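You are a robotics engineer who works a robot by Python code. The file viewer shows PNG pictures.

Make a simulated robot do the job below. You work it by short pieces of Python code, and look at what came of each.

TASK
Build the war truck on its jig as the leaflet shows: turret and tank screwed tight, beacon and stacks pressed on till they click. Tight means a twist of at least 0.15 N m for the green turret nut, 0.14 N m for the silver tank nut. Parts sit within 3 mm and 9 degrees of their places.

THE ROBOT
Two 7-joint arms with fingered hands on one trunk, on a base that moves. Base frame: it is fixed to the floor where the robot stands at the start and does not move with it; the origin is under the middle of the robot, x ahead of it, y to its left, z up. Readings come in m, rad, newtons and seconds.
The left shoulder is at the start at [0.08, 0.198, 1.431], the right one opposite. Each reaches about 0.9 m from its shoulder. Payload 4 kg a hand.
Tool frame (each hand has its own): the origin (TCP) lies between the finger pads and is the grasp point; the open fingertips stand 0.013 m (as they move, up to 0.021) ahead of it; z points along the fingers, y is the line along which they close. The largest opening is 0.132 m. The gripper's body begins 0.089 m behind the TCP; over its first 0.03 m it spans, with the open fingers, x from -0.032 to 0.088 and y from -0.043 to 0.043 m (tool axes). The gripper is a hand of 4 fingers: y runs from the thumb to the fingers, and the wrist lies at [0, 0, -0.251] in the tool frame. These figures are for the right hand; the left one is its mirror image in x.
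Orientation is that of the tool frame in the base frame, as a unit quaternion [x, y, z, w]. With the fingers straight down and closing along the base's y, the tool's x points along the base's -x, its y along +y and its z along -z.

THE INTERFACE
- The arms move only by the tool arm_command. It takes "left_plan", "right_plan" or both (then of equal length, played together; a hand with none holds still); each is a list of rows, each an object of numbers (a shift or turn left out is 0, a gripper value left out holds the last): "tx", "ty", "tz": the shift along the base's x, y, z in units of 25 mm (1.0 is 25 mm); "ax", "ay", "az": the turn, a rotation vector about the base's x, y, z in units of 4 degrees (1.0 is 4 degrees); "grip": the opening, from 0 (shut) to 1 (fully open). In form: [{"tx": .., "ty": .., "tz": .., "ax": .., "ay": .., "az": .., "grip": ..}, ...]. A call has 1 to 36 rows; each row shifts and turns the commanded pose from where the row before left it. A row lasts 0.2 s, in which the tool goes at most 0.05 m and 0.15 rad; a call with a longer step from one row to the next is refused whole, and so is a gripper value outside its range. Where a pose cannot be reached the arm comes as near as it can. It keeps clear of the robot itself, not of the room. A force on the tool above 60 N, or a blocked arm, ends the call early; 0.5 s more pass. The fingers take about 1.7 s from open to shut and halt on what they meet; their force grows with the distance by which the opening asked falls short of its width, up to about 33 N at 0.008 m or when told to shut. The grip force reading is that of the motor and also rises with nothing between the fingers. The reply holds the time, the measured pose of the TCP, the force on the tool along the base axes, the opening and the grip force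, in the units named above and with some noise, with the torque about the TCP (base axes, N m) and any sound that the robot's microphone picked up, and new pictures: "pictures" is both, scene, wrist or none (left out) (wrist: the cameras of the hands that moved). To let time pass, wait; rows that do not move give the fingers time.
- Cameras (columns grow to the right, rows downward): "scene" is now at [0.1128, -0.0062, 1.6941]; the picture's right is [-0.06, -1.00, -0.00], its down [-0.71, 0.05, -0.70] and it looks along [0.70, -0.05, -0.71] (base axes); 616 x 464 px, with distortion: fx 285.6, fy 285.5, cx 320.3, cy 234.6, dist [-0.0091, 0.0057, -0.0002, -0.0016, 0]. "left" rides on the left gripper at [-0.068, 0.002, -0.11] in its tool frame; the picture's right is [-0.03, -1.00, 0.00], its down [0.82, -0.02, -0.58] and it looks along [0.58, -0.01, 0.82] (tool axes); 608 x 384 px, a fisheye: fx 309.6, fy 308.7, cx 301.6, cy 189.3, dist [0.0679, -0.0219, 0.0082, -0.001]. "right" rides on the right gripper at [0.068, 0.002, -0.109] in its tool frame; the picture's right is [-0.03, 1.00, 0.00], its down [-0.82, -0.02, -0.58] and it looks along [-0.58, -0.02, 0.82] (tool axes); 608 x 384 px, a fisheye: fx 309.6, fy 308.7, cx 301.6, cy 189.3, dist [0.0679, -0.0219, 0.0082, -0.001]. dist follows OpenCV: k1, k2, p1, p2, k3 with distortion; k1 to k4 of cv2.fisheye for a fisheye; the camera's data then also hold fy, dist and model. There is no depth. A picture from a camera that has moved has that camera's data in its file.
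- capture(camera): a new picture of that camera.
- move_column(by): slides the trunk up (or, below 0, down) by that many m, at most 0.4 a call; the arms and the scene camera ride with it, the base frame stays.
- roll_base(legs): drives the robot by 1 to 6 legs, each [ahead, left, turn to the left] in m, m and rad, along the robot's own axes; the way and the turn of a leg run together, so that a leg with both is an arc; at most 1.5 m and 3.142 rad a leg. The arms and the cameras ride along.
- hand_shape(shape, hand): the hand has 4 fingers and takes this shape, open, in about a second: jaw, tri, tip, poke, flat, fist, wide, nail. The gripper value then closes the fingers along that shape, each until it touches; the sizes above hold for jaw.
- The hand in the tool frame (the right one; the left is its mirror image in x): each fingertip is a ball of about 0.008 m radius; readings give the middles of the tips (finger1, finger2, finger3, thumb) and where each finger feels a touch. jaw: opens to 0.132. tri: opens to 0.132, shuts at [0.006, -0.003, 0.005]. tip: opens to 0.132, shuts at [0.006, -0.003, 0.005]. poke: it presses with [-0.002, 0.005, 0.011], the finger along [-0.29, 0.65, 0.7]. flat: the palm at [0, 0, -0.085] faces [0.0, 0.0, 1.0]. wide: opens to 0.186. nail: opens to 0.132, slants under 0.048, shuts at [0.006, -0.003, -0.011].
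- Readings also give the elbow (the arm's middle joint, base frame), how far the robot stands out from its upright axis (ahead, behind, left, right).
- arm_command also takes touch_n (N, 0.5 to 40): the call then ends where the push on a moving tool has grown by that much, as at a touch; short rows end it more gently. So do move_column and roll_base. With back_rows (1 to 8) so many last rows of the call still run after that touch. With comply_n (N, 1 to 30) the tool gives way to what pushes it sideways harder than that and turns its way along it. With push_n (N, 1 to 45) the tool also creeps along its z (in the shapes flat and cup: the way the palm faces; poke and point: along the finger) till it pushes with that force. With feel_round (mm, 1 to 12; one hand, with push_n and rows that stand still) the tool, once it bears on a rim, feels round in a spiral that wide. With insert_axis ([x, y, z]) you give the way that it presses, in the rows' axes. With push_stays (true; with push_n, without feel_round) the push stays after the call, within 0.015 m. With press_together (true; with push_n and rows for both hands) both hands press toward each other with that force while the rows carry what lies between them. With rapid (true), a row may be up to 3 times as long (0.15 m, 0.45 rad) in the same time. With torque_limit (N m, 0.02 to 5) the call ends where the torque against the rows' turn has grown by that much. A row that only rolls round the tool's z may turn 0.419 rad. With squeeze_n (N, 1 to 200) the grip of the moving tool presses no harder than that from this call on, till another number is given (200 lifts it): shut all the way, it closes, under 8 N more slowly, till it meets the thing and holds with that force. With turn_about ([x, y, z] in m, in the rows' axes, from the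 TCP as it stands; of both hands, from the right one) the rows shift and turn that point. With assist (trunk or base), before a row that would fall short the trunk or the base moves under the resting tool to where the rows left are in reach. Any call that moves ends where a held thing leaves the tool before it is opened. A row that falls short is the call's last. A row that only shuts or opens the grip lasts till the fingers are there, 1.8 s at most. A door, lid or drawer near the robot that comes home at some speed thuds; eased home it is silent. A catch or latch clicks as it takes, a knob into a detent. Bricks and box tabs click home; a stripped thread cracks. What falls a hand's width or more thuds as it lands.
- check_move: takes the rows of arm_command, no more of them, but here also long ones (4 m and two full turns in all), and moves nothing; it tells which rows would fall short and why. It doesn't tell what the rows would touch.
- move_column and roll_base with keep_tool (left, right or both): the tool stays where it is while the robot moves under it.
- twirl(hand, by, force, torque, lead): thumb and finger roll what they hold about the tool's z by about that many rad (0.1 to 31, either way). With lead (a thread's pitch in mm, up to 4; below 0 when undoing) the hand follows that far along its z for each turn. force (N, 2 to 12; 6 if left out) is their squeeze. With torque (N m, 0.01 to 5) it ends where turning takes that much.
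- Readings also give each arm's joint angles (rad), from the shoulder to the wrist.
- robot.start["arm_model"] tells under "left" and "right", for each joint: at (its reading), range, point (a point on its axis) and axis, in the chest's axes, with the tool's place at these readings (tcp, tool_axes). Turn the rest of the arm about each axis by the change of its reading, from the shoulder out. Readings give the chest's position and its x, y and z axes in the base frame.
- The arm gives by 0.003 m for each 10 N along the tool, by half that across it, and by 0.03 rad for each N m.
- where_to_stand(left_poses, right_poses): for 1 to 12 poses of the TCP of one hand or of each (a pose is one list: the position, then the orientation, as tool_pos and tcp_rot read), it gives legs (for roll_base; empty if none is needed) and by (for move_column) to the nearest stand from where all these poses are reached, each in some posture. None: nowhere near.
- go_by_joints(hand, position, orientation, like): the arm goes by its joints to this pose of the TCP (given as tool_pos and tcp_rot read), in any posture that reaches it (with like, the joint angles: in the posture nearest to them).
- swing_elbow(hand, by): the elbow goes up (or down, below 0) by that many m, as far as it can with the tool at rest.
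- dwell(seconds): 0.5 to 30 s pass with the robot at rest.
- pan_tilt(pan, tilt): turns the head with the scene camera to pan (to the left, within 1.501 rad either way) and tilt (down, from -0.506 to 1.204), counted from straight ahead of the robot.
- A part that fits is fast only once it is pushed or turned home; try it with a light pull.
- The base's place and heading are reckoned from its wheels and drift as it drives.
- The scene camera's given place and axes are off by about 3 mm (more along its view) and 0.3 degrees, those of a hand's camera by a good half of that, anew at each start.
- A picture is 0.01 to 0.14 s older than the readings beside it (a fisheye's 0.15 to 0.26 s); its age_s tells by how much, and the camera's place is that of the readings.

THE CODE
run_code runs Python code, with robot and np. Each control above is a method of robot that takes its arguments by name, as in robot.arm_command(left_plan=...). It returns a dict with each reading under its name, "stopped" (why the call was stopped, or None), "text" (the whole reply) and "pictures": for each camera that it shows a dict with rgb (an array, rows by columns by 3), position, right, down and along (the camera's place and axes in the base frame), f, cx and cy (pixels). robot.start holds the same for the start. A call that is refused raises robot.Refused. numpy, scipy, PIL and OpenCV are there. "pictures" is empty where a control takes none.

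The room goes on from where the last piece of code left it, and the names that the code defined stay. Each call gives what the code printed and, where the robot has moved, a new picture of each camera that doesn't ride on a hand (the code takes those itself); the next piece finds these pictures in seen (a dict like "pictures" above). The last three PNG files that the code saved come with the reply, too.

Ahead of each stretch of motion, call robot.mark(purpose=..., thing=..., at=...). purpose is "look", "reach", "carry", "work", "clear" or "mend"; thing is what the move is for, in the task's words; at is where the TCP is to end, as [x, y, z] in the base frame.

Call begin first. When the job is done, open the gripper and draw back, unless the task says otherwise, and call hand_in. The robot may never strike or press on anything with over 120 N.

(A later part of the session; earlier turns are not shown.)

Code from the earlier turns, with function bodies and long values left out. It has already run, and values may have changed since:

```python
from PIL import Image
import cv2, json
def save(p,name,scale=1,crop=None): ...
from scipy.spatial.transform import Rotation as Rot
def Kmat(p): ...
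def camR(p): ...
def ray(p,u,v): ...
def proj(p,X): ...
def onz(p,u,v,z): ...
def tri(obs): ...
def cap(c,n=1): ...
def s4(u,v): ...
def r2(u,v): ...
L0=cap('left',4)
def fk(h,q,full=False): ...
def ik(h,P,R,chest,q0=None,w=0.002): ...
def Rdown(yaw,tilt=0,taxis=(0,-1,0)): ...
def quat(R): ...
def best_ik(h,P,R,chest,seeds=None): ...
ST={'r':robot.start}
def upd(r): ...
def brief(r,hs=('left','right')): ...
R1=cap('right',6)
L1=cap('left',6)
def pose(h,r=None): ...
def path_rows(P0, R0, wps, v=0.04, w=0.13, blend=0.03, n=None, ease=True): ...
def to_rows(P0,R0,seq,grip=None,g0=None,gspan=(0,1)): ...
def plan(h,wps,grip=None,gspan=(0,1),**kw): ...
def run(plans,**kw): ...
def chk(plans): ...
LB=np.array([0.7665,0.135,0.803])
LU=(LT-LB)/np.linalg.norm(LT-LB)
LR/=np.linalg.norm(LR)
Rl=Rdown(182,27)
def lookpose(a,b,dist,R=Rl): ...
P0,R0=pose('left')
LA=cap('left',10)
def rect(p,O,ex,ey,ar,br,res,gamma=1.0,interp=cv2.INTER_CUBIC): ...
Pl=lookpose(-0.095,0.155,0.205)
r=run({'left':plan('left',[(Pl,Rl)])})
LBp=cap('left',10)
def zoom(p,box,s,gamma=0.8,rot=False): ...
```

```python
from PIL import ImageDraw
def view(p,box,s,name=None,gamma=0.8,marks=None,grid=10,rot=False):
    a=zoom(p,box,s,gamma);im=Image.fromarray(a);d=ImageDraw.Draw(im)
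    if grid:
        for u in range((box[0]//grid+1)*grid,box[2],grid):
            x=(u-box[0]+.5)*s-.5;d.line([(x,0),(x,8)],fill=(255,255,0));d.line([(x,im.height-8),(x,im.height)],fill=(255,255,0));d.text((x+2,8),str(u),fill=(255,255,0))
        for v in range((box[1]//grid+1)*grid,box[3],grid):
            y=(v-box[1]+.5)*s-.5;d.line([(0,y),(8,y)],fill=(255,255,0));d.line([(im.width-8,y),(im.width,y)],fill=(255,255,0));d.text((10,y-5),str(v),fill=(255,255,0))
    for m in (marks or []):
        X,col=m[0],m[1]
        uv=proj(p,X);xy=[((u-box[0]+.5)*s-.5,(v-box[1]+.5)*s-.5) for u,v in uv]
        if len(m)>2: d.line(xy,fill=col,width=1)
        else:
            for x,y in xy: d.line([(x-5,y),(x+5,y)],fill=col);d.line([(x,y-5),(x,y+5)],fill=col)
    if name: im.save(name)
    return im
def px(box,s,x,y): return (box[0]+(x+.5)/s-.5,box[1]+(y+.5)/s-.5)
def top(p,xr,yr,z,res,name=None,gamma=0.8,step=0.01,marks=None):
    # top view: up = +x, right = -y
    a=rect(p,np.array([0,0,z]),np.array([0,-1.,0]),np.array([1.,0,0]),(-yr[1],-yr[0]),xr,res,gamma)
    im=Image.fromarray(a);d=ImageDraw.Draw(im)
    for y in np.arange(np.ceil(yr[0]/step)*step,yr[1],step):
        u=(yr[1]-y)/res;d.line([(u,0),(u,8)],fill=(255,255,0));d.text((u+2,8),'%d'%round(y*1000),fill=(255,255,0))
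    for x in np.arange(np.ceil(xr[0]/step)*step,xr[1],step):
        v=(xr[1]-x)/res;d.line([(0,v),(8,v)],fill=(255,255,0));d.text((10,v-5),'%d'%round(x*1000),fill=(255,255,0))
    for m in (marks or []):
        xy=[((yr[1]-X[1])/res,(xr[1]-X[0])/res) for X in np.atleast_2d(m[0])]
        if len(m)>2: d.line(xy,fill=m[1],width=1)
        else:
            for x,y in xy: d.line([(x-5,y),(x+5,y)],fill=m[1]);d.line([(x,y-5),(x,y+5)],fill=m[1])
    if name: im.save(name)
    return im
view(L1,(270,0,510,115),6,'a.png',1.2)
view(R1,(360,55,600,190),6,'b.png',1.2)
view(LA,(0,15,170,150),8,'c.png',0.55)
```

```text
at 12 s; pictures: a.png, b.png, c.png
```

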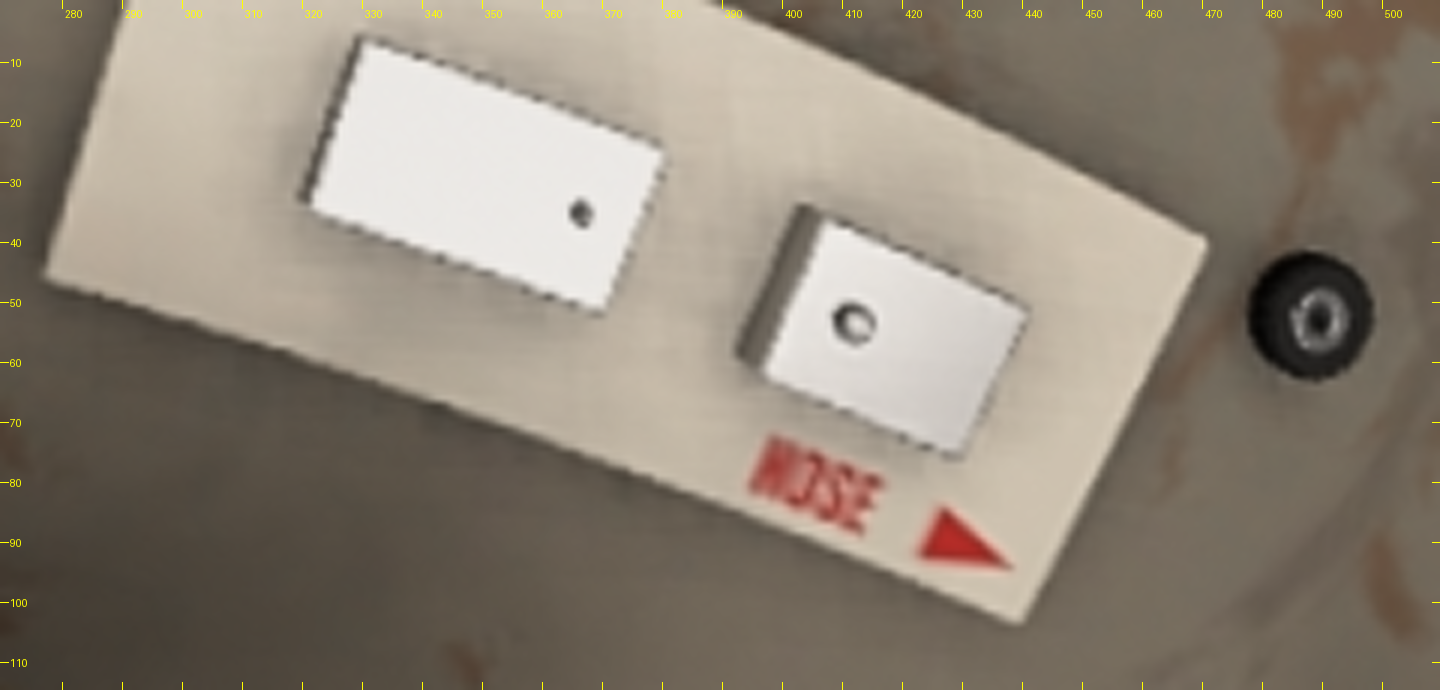

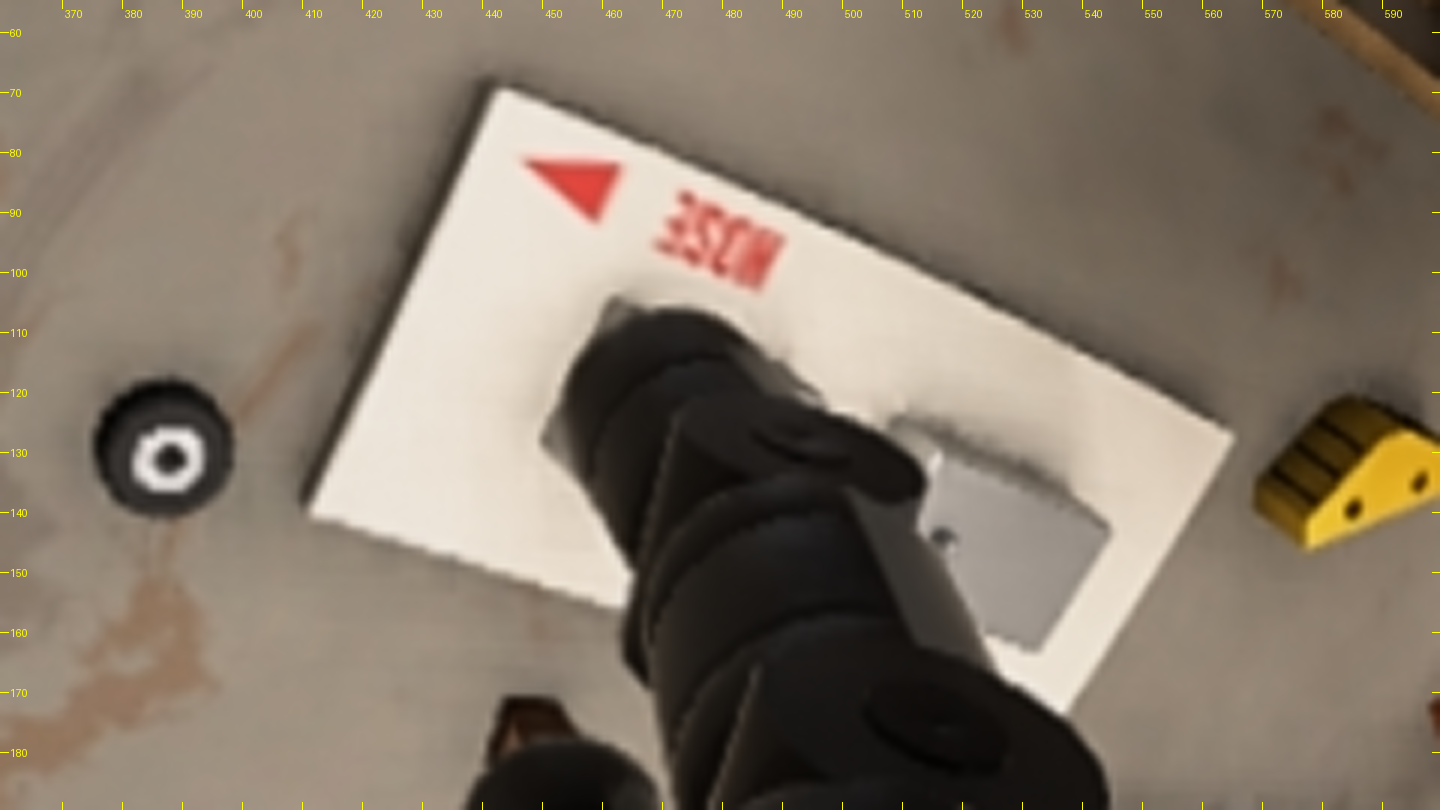

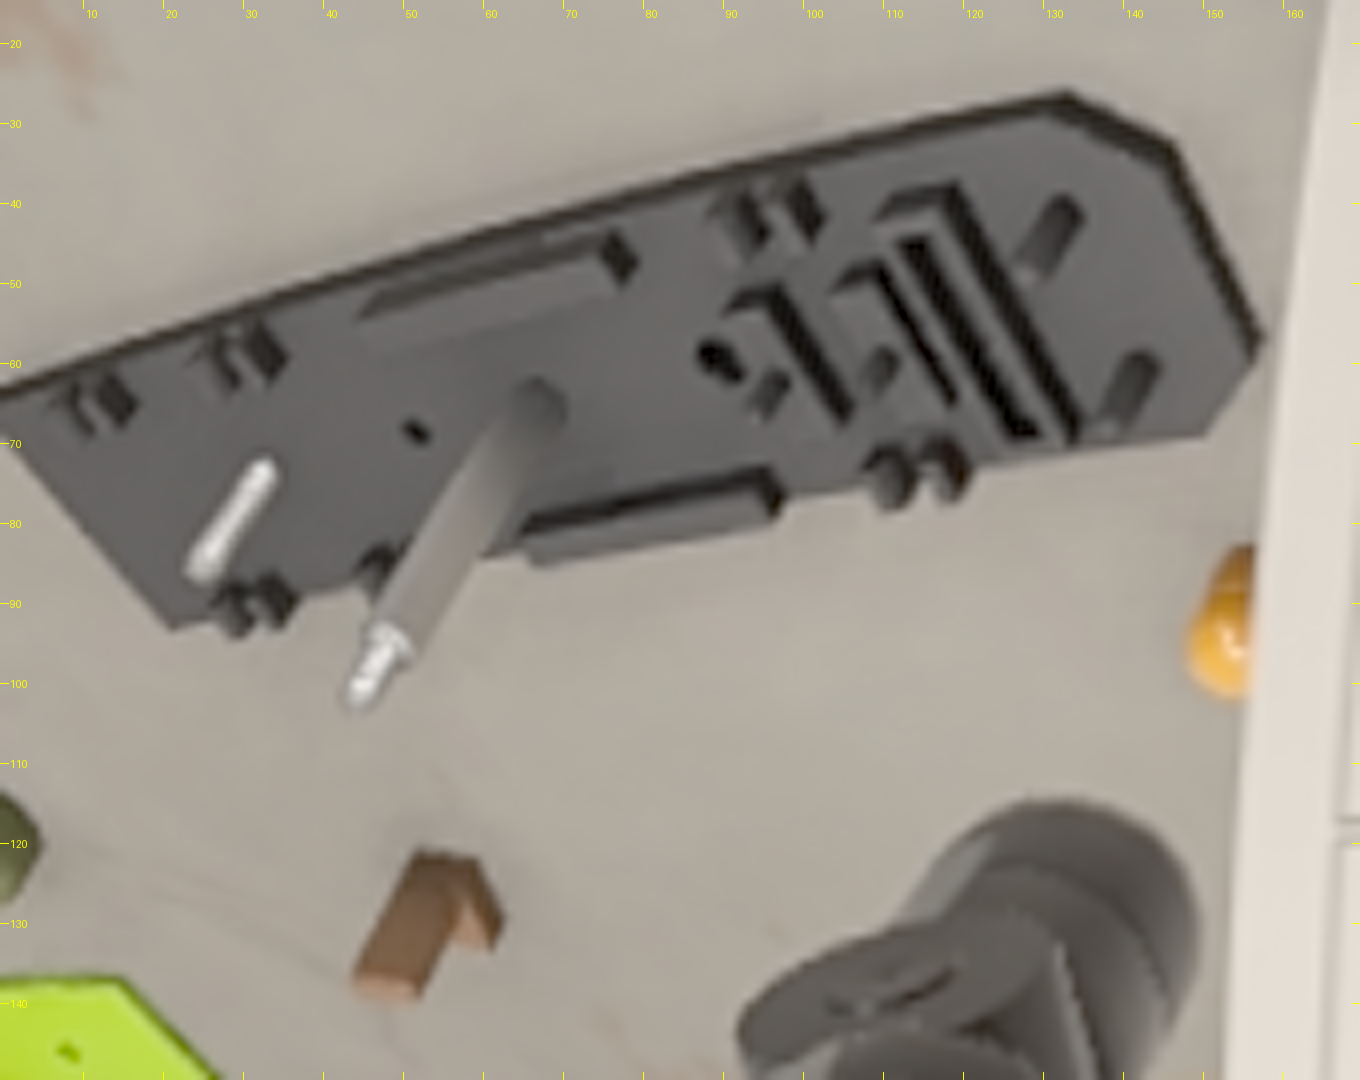

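```python
bL=(270,0,510,115);bR=(360,55,600,190);bA=(0,15,170,150)
for n,a,b in [('nose_near',(1022,626),(497,86)),('nose_far',(1209,241),(309,515)),('rear_near',(44,279),(1235,436)),('arrowtip',(1017,568),(519,160)),('wheelhole',(1320,320),(171,457)),('blk_rear_near',(308,207),(1112,531)),('blk_rear_far',(363,37),(1040,653)),('pin_s',(583,213),(945,540))]:
    print(n,tri([(L1,*px(bL,6,*a)),(R1,*px(bR,6,*b))]))
view(R1,(290,195,450,280),9,'a.png',0.55)
```

```text
nose_near (array([ 0.5758, -0.2243,  0.8189]), array([0., 0.]))
nose_far (array([ 0.6632, -0.2202,  0.8191]), array([0.0002, 0.0002]))
rear_near (array([ 0.5675, -0.0169,  0.8205]), array([0.0004, 0.0004]))
arrowtip (array([ 0.5863, -0.2154,  0.8212]), array([0.0003, 0.0003]))
wheelhole (array([ 0.6612, -0.2513,  0.8191]), array([0., 0.]))
blk_rear_near (array([ 0.5977, -0.0555,  0.838 ]), array([0.0004, 0.0004]))
blk_rear_far (array([ 0.6283, -0.0536,  0.8381]), array([0.0003, 0.0003]))
pin_s (array([ 0.6146, -0.0992,  0.8407]), array([0.0002, 0.0002]))
at 12 s; pictures: a.png
```

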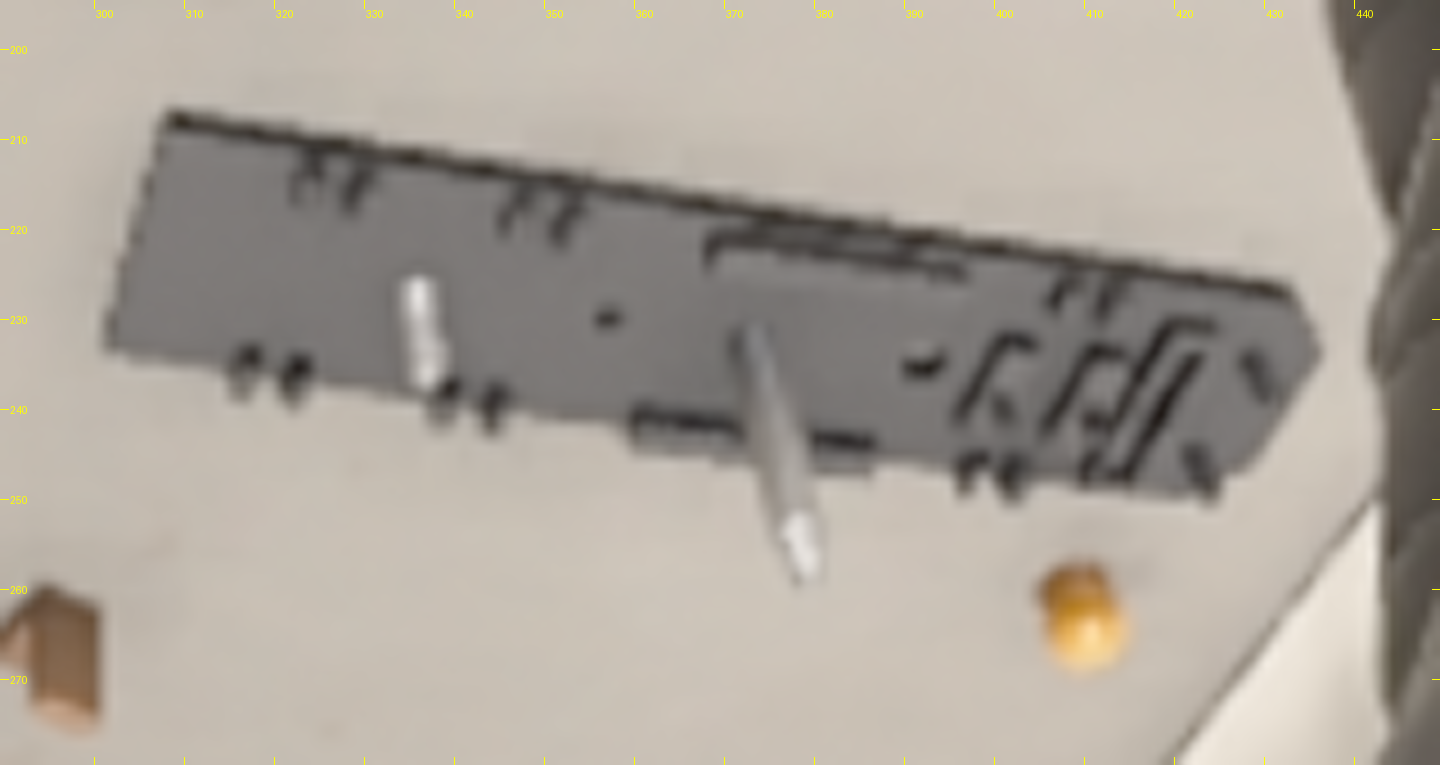

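```python
bR=(290,195,450,280)
for n,a,b in [('hole_s',(416,431),(607,319)),('hole_l',(720,361),(924,365)),('post_top',(357,697),(807,573)),('post_shoulder',(385,643),(798,523)),('post_base',(540,403),(750,342)),('stud_top',(203,570),(428,380)),('stud_base',(264,472),(418,287)),('rear_far',(172,629),(104,350)),('nose_near_ch',(1165,165),(1315,352)),('side_near_ch',(1055,117),(1283,302)),('beacon_top',(1230,660),(1089,637)),('seat_top',(388,990),(66,716)),('rampeg_n',(1032,267),(1268,395)),('rampeg_f',(1113,420),(1212,495))]:
    print(n,tri([(LA,*px(bA,8,*a)),(R1,*px(bR,9,*b))]))
S2=cap('scene',8)
top(S2,(0.46,1.0),(-0.62,0.38),0.815,0.0007,'a.png',step=0.05)
```

```text
hole_s (array([ 0.8148, -0.2252,  0.8164]), array([0.0029, 0.0029]))
hole_l (array([ 0.8093, -0.172 ,  0.8173]), array([0.0029, 0.0029]))
post_top (array([ 0.8121, -0.2018,  0.8659]), array([0.0027, 0.0027]))
post_shoulder (array([ 0.8114, -0.202 ,  0.8576]), array([0.0033, 0.0033]))
post_base (array([ 0.8123, -0.2018,  0.8173]), array([0.0029, 0.0029]))
stud_top (array([ 0.8182, -0.2552,  0.8346]), array([0.0025, 0.0025]))
stud_base (array([ 0.8174, -0.2557,  0.8163]), array([0.0034, 0.0034]))
rear_far (array([ 0.8445, -0.2973,  0.8153]), array([0.0033, 0.0033]))
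nose_near_ch (array([ 0.7902, -0.1062,  0.8154]), array([0.0025, 0.0025]))
side_near_ch (array([ 0.783 , -0.1173,  0.8145]), array([0.0029, 0.0029]))
beacon_top (array([ 0.8548, -0.1161,  0.8252]), array([0.0033, 0.0033]))
seat_top (array([ 0.907 , -0.2846,  0.8363]), array([0.003, 0.003]))
rampeg_n (array([ 0.7931, -0.1186,  0.8269]), array([0.0032, 0.0032]))
rampeg_f (array([ 0.8146, -0.1162,  0.8277]), array([0.0027, 0.0027]))
at 12 s; pictures: a.png
```

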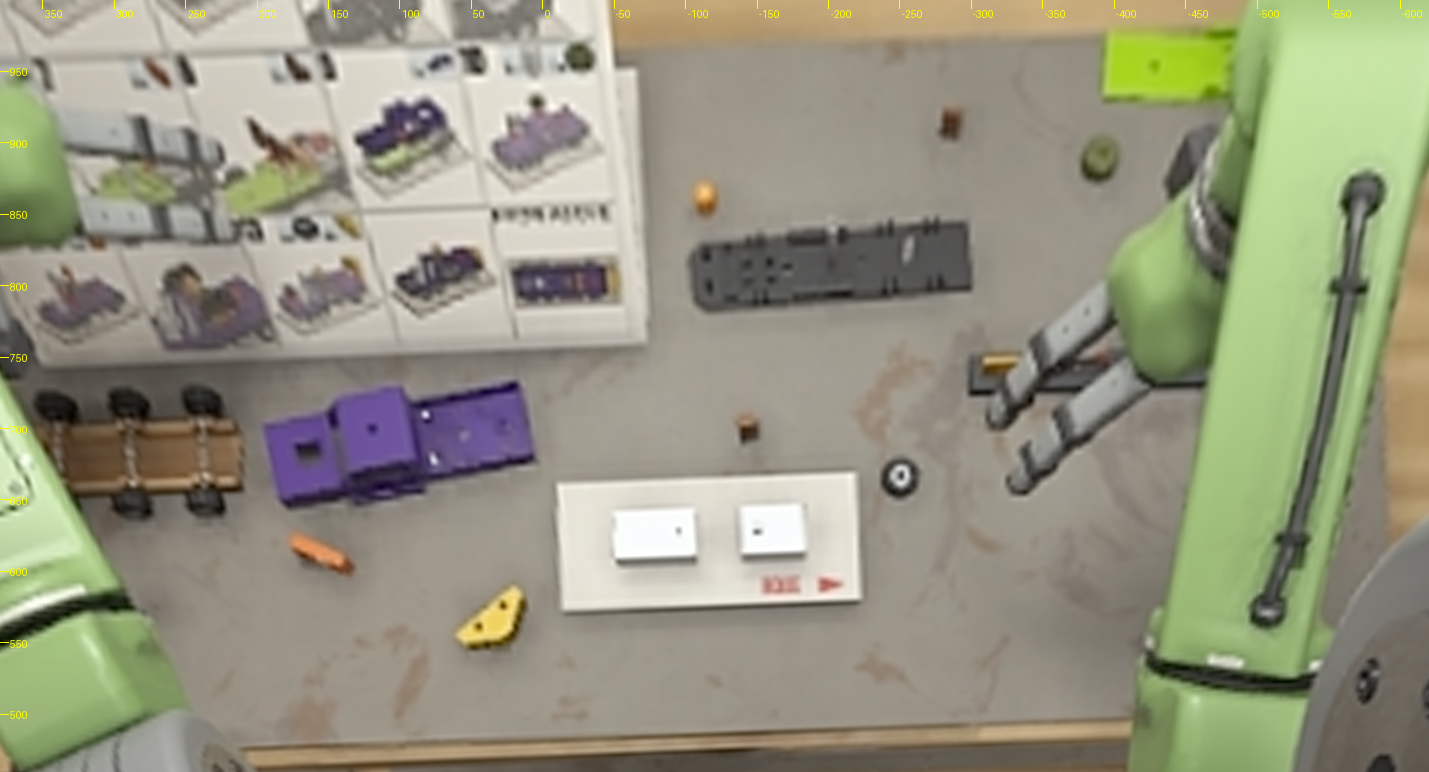

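```python
import time
t0=time.time()
for i in range(3):
    rr=robot.capture(camera='right');p=rr['pictures']['right'];print(p['position'],p['along'],p['right'],p['age_s'],rr['taken'],p['rgb'][100,300])
print(time.time()-t0)
print(rr['text'])
P,R=pose('right');print(R.T@(p['position']-P),R.T@camR(p))
P,R=pose('left');print(R.T@(LBp['position']-P),R.T@camR(LBp))
def chestT(r=None):
    r=r or ST['r'];return np.array(r['chest position']),np.array(r['chest axes']).T
def ikw(h,P,R,dz=0,q0=None):
    c,A=chestT();c=c+[0,0,dz]
    q0=ST['r'][h+'_joint angles'] if q0 is None else q0
    return ik(h,A.T@(np.array(P)-c),A.T@R,np.zeros(3),q0,w=1e-4)
q=None
for P,yaw in [((0.7,-0.3,0.92),50),((0.81,-0.19,0.92),96),((0.81,-0.19,0.82),96),((0.75,-0.17,0.89),30),((0.68,-0.15,0.89),-30),((0.617,-0.135,0.89),-88),((0.617,-0.135,0.85),-88)]:
    q,e,er=ikw('right',P,Rdown(yaw),-0.16,q);print(P,yaw,q.round(2),round(e,4),round(er,3))
```

```text
[ 0.5562 -0.3826  1.1288] [ 0.5521  0.1665 -0.8171] [-0.2906  0.9569 -0.0015] 0.198  [182 168 152]
[ 0.5562 -0.3826  1.1288] [ 0.5521  0.1665 -0.8171] [-0.2906  0.9569 -0.0015] 0.198  [174 161 146]
[ 0.5562 -0.3826  1.1288] [ 0.5521  0.1665 -0.8171] [-0.2906  0.9569 -0.0015] 0.198  [186 172 156]
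2.5901379585266113
taken
[ 0.0678  0.0018 -0.109 ] [[-0.0266 -0.8167 -0.5764]
 [ 0.9997 -0.0209 -0.0164]
 [ 0.0015 -0.5766  0.8171]]
[-0.0676  0.0023 -0.1089] [[-0.0273  0.8152  0.5786]
 [-0.9996 -0.0245 -0.0125]
 [ 0.0039 -0.5787  0.8155]]
(0.7, -0.3, 0.92) 50 [ 0.2  -0.5   1.48  1.08  1.28 -2.85 -1.04] 0.0 0.0
(0.81, -0.19, 0.92) 96 [ 0.01  0.25  0.85  0.93  1.21 -2.77 -1.72] 0.0 0.0
(0.81, -0.19, 0.82) 96 [ 0.01  0.27  0.55  1.02  0.87 -2.34 -2.07] 0.0 0.0
(0.75, -0.17, 0.89) 30 [-0.08 -0.11  1.25  0.79  0.98 -2.5  -0.71] 0.0 0.0
(0.68, -0.15, 0.89) -30 [-0.19 -0.47  1.6   0.75  0.91 -2.4   0.38] 0.0 0.0
(0.617, -0.135, 0.89) -88 [-0.32 -0.7   1.65  0.96  0.95 -2.45  1.55] 0.0 0.0
(0.617, -0.135, 0.85) -88 [-0.32 -0.67  1.51  0.99  0.86 -2.32  1.46] 0.0 0.0
at 12 s; pictures: none, as the robot has not moved
```

```python
import datetime;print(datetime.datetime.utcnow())
def rel(p,P,q):
    R=Rot.from_quat(q).as_matrix();return R.T@(p['position']-np.array(P)),Rot.from_matrix(R.T@camR(p)).as_rotvec()
print(rel(R0,robot.start['right_tool_pos'],robot.start['right_tcp_rot']))
print(rel(R1,[0.6212,-0.3634,1.0197],[-0.16,0.987,0,0]))
print(rel(p,ST['r']['right_tool_pos'],ST['r']['right_tcp_rot']))
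print(rel(L0,robot.start['left_tool_pos'],robot.start['left_tcp_rot']))
print(rel(L1,[0.5632,-0.0469,1.0598],[-0.16,0.987,0.001,-0.001]))
print(rel(LBp,ST['r']['left_tool_pos'],ST['r']['left_tcp_rot']))
print(R1['position'],p['position'],R1['along'],p['along'],R1['right'],p['right'])
print(ST['r']['right_tool_pos'],ST['r']['right_tcp_rot'])
R2=cap('right',6)
g=lambda p:cv2.cvtColor(p['rgb'].astype(np.float32),cv2.COLOR_RGB2GRAY)
for box in [(180,60,430,300),(300,190,440,280),(180,100,340,200)]:
    a=g(R1)[box[1]:box[3],box[0]:box[2]];b=g(R2)[box[1]:box[3],box[0]:box[2]]
    W=np.eye(2,3,dtype=np.float32);cc,W=cv2.findTransformECC(a,b,W,cv2.MOTION_TRANSLATION);X=onz(R1,(box[0]+box[2])/2,(box[1]+box[3])/2,0.815)
    print(W[:,2],proj(R2,X)-proj(R1,X))
```

```text
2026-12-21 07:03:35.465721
Traceback (most recent call last):
  File "code18", line 5, in <module>
    print(rel(R0,robot.start['right_tool_pos'],robot.start['right_tcp_rot']))
          ~~~^^^^^^^^^^^^^^^^^^^^^^^^^^^^^^^^^^^^^^^^^^^^^^^^^^^^^^^^^^^^^^^
  File "code18", line 4, in rel
    R=Rot.from_quat(q).as_matrix();return R.T@(p['position']-np.array(P)),Rot.from_matrix(R.T@camR(p)).as_rotvec()
                                               ~^^^^^^^^^^^^
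IndexError: only integers, slices (`:`), ellipsis (`...`), numpy.newaxis (`None`) and integer or boolean arrays are valid indices
at 12 s; pictures: none, as the robot has not moved
```

```python
print(rel(R1,[0.6212,-0.3634,1.0197],[-0.16,0.987,0,0]))
print(rel(p,ST['r']['right_tool_pos'],ST['r']['right_tcp_rot']))
print(rel(L0,robot.start['left_tool_pos'],robot.start['left_tcp_rot']))
print(rel(L1,[0.5632,-0.0469,1.0598],[-0.16,0.987,0.001,-0.001]))
print(rel(LBp,ST['r']['left_tool_pos'],ST['r']['left_tcp_rot']))
print(R1['position'],p['position'],R1['along'],p['along'],R1['right'],p['right'])
print(ST['r']['right_tool_pos'],ST['r']['right_tcp_rot'])
R2=cap('right',6)
gray=lambda p:cv2.cvtColor(p['rgb'].astype(np.float32),cv2.COLOR_RGB2GRAY)
for box in [(180,60,430,300),(300,190,440,280),(180,100,340,200)]:
    a=gray(R1)[box[1]:box[3],box[0]:box[2]];b=gray(R2)[box[1]:box[3],box[0]:box[2]]
    W=np.eye(2,3,dtype=np.float32);cc,W=cv2.findTransformECC(a,b,W,cv2.MOTION_TRANSLATION);X=onz(R1,(box[0]+box[2])/2,(box[1]+box[3])/2,0.815)
    print(W[:,2],proj(R2,X)-proj(R1,X))
```

```text
(array([ 0.0678,  0.0018, -0.109 ]), array([-0.4758, -0.4901,  1.5419]))
(array([ 0.0678,  0.0018, -0.109 ]), array([-0.4754, -0.4904,  1.5417]))
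(array([-0.0704,  0.0003, -0.1097]), array([-0.4772,  0.4902, -1.5402]))
(array([-0.0698,  0.0013, -0.1093]), array([-0.4762,  0.4895, -1.5387]))
(array([-0.0676,  0.0023, -0.1089]), array([-0.4816,  0.4888, -1.5436]))
[ 0.5563 -0.3831  1.1287] [ 0.5562 -0.3826  1.1288] [ 0.5519  0.1668 -0.8171] [ 0.5521  0.1665 -0.8171] [-0.2906  0.9569 -0.001 ] [-0.2906  0.9569 -0.0015]
[0.6211, -0.3629, 1.0198] [-0.16, 0.987, 0.0, 0.0]
[-0.1608 -0.0444] [[-0.2892 -0.0796]]
[-0.1029 -0.0216] [[-0.2485 -0.0503]]
[-0.2247 -0.0815] [[-0.2913 -0.0868]]
at 12 s; pictures: none, as the robot has not moved
```

```python
PICS={}
def shot(h,name,n=4):
    p=cap(h,n);p['hand']=h
    if h!='scene':
        r=ST['r'];p['tool']=pose(h);p['tips']=np.array(r[h+'_fingertips']);p['q']=r[h+'_joint angles']
        P,R=p['tool'];print(name,'cam in tool',R.T@(p['position']-P),Rot.from_matrix(R.T@camR(p)).as_rotvec())
    PICS[name]=p;return p
for k,v,h in [('R1',R1,'right'),('L1',L1,'left'),('LA',LA,'left'),('LB',LBp,'left')]: v['hand']=h;PICS[k]=v
Pr=np.array([0.810,-0.195,1.065]);Pl=np.array([0.675,0.237,1.065])
P0,R0_=pose('left')
pl=path_rows(P0,R0_,[((0.70,0.232,1.03),Rdown(150,14)),(Pl,Rdown(92))],n=15)
pl=to_rows(P0,R0_,pl)
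P0,R0_=pose('right')
pr=to_rows(P0,R0_,path_rows(P0,R0_,[(Pr,Rdown(96))],n=15),grip=0.64)
chk({'left':pl,'right':pr})
robot.mark(purpose='reach',thing='chassis',at=[0.81,-0.195,0.905])
r=run({'left':pl,'right':pr});brief(r)
shot('right','r_hi');shot('left','l_hi')
r=upd(robot.move_column(by=-0.16));brief(r);print(r['chest position'])
p=shot('right','r_ch1',6);q=shot('left','l_ax1',6)
view(p,(0,0,608,384),2.4,'a.png',0.7,grid=50);view(q,(0,0,608,384),2.4,'b.png',0.7,grid=50)
```

```text
check 15 rows: every row is in reach
left fingertips at the last pose, as now bent (base frame): [[0.602, 0.252, 1.059], [0.603, 0.216, 1.059], [0.751, 0.222, 1.059], [0.75, 0.258, 1.059]]
right fingertips at the last pose, as now bent (base frame): [[0.737, -0.221, 1.06], [0.733, -0.186, 1.06], [0.88, -0.17, 1.06], [0.884, -0.206, 1.06]]
t 16.5 stopped: None
left pos [0.6759 0.2358 1.0637] yaw 92.1 z [ 0.003 -0.003 -1.   ] F [0.2, -0.1, 0.3] M [0.01, -0.01, 0.01] w 0.1317 gf 0.1 q [0.101, 0.227, 0.953, 0.768, 2.138, 2.531, -1.391]
right pos [ 0.8077 -0.1958  1.0658] yaw 95.9 z [ 0.001 -0.001 -1.   ] F [-0.3, 0.1, 0.4] M [0.01, -0.05, 0.0] w 0.0833 gf 0.1 q [0.014, 0.161, 0.997, 0.817, 1.054, -2.59, -1.885]
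r_hi cam in tool [ 0.0678  0.0011 -0.11  ] [-0.4765 -0.4902  1.5412]
l_hi cam in tool [-0.07    0.0015 -0.1099] [-0.4808  0.4895 -1.5425]
t 19.1 stopped: None
left pos [0.6771 0.2365 0.9037] yaw 92.1 z [ 0.003 -0.003 -1.   ] F [-0.6, -0.8, 0.3] M [0.05, 0.01, 0.0] w 0.1317 gf 0.1 q [0.099, 0.234, 0.941, 0.775, 2.133, 2.536, -1.395]
right pos [ 0.8075 -0.1958  0.9058] yaw 95.9 z [ 0.    -0.003 -1.   ] F [-1.1, 0.5, -0.6] M [-0.01, 0.01, 0.0] w 0.0833 gf 0.1 q [0.014, 0.164, 0.993, 0.813, 1.052, -2.588, -1.887]
[0.2022, -0.1816, 1.2729]
r_ch1 cam in tool [ 0.0686  0.001  -0.1108] [-0.4782 -0.4912  1.539 ]
l_ax1 cam in tool [-0.0681 -0.     -0.1102] [-0.4778  0.4891 -1.5409]
at 19 s; pictures: scene, a.png, b.png
```

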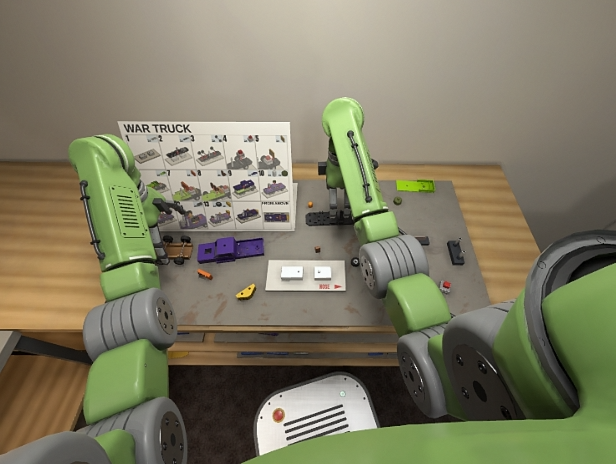

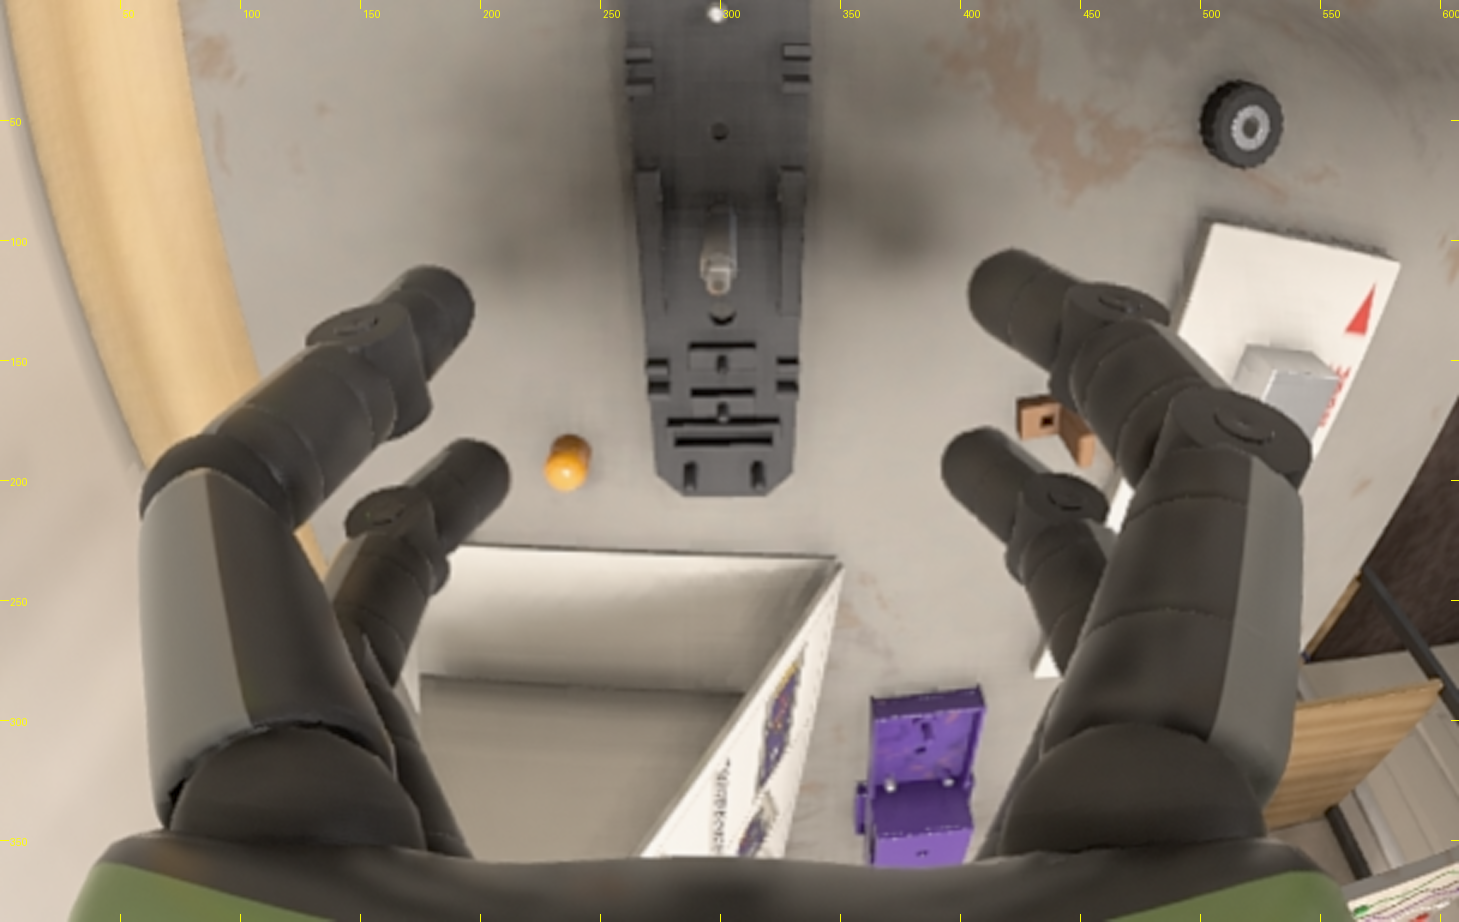

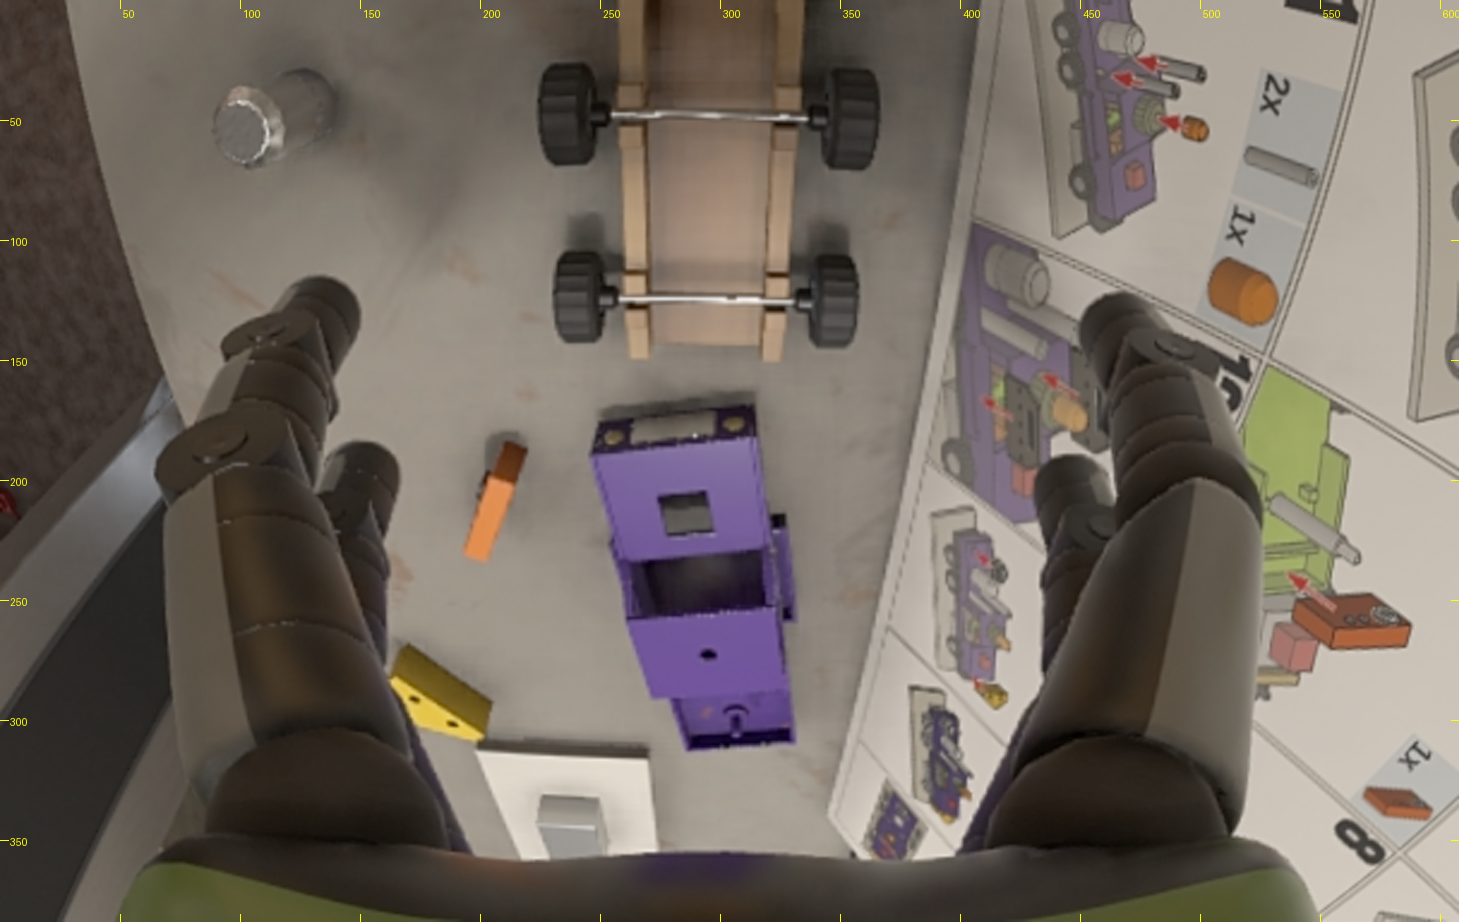

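```python
def handmask(p):
    # True where the picture is free of the robot's own hand (dark, connected to the bottom)
    g_=cv2.GaussianBlur(gray(p),(0,0),1.0)
    m=np.ones(g_.shape,np.uint8);m[335:]=0
    return m
XR=(0.48,0.98);YR=(-0.6,0.38);RES=0.0007
def matimg(p,z=0.812,res=RES,xr=XR,yr=YR):
    a=np.arange(-yr[1],-yr[0],res);b=np.arange(xr[1],xr[0],-res)
    A,B=np.meshgrid(a,b);X=np.stack([B,-A,np.full_like(A,z)],-1)
    uv=proj(p,X.reshape(-1,3)).reshape(A.shape+(2,)).astype(np.float32)
    rgb=np.log(p['rgb'].astype(np.float32)+8)
    im=cv2.remap(rgb,uv[...,0],uv[...,1],cv2.INTER_CUBIC)
    ok=(uv[...,0]>2)&(uv[...,0]<605)&(uv[...,1]>2)&(uv[...,1]<335)
    return im,ok
ims=[]
for k in ['R1','r_hi']:
    im,ok=matimg(PICS[k]);g_=im.mean(2);hp=cv2.GaussianBlur(g_,(0,0),1)-cv2.GaussianBlur(g_,(0,0),10)
    ims.append(np.clip(128+hp*1500,0,255).astype(np.uint8)*ok)
Image.fromarray(np.vstack(ims)).save('a.png')
```

```text
at 19 s; pictures: a.png
```

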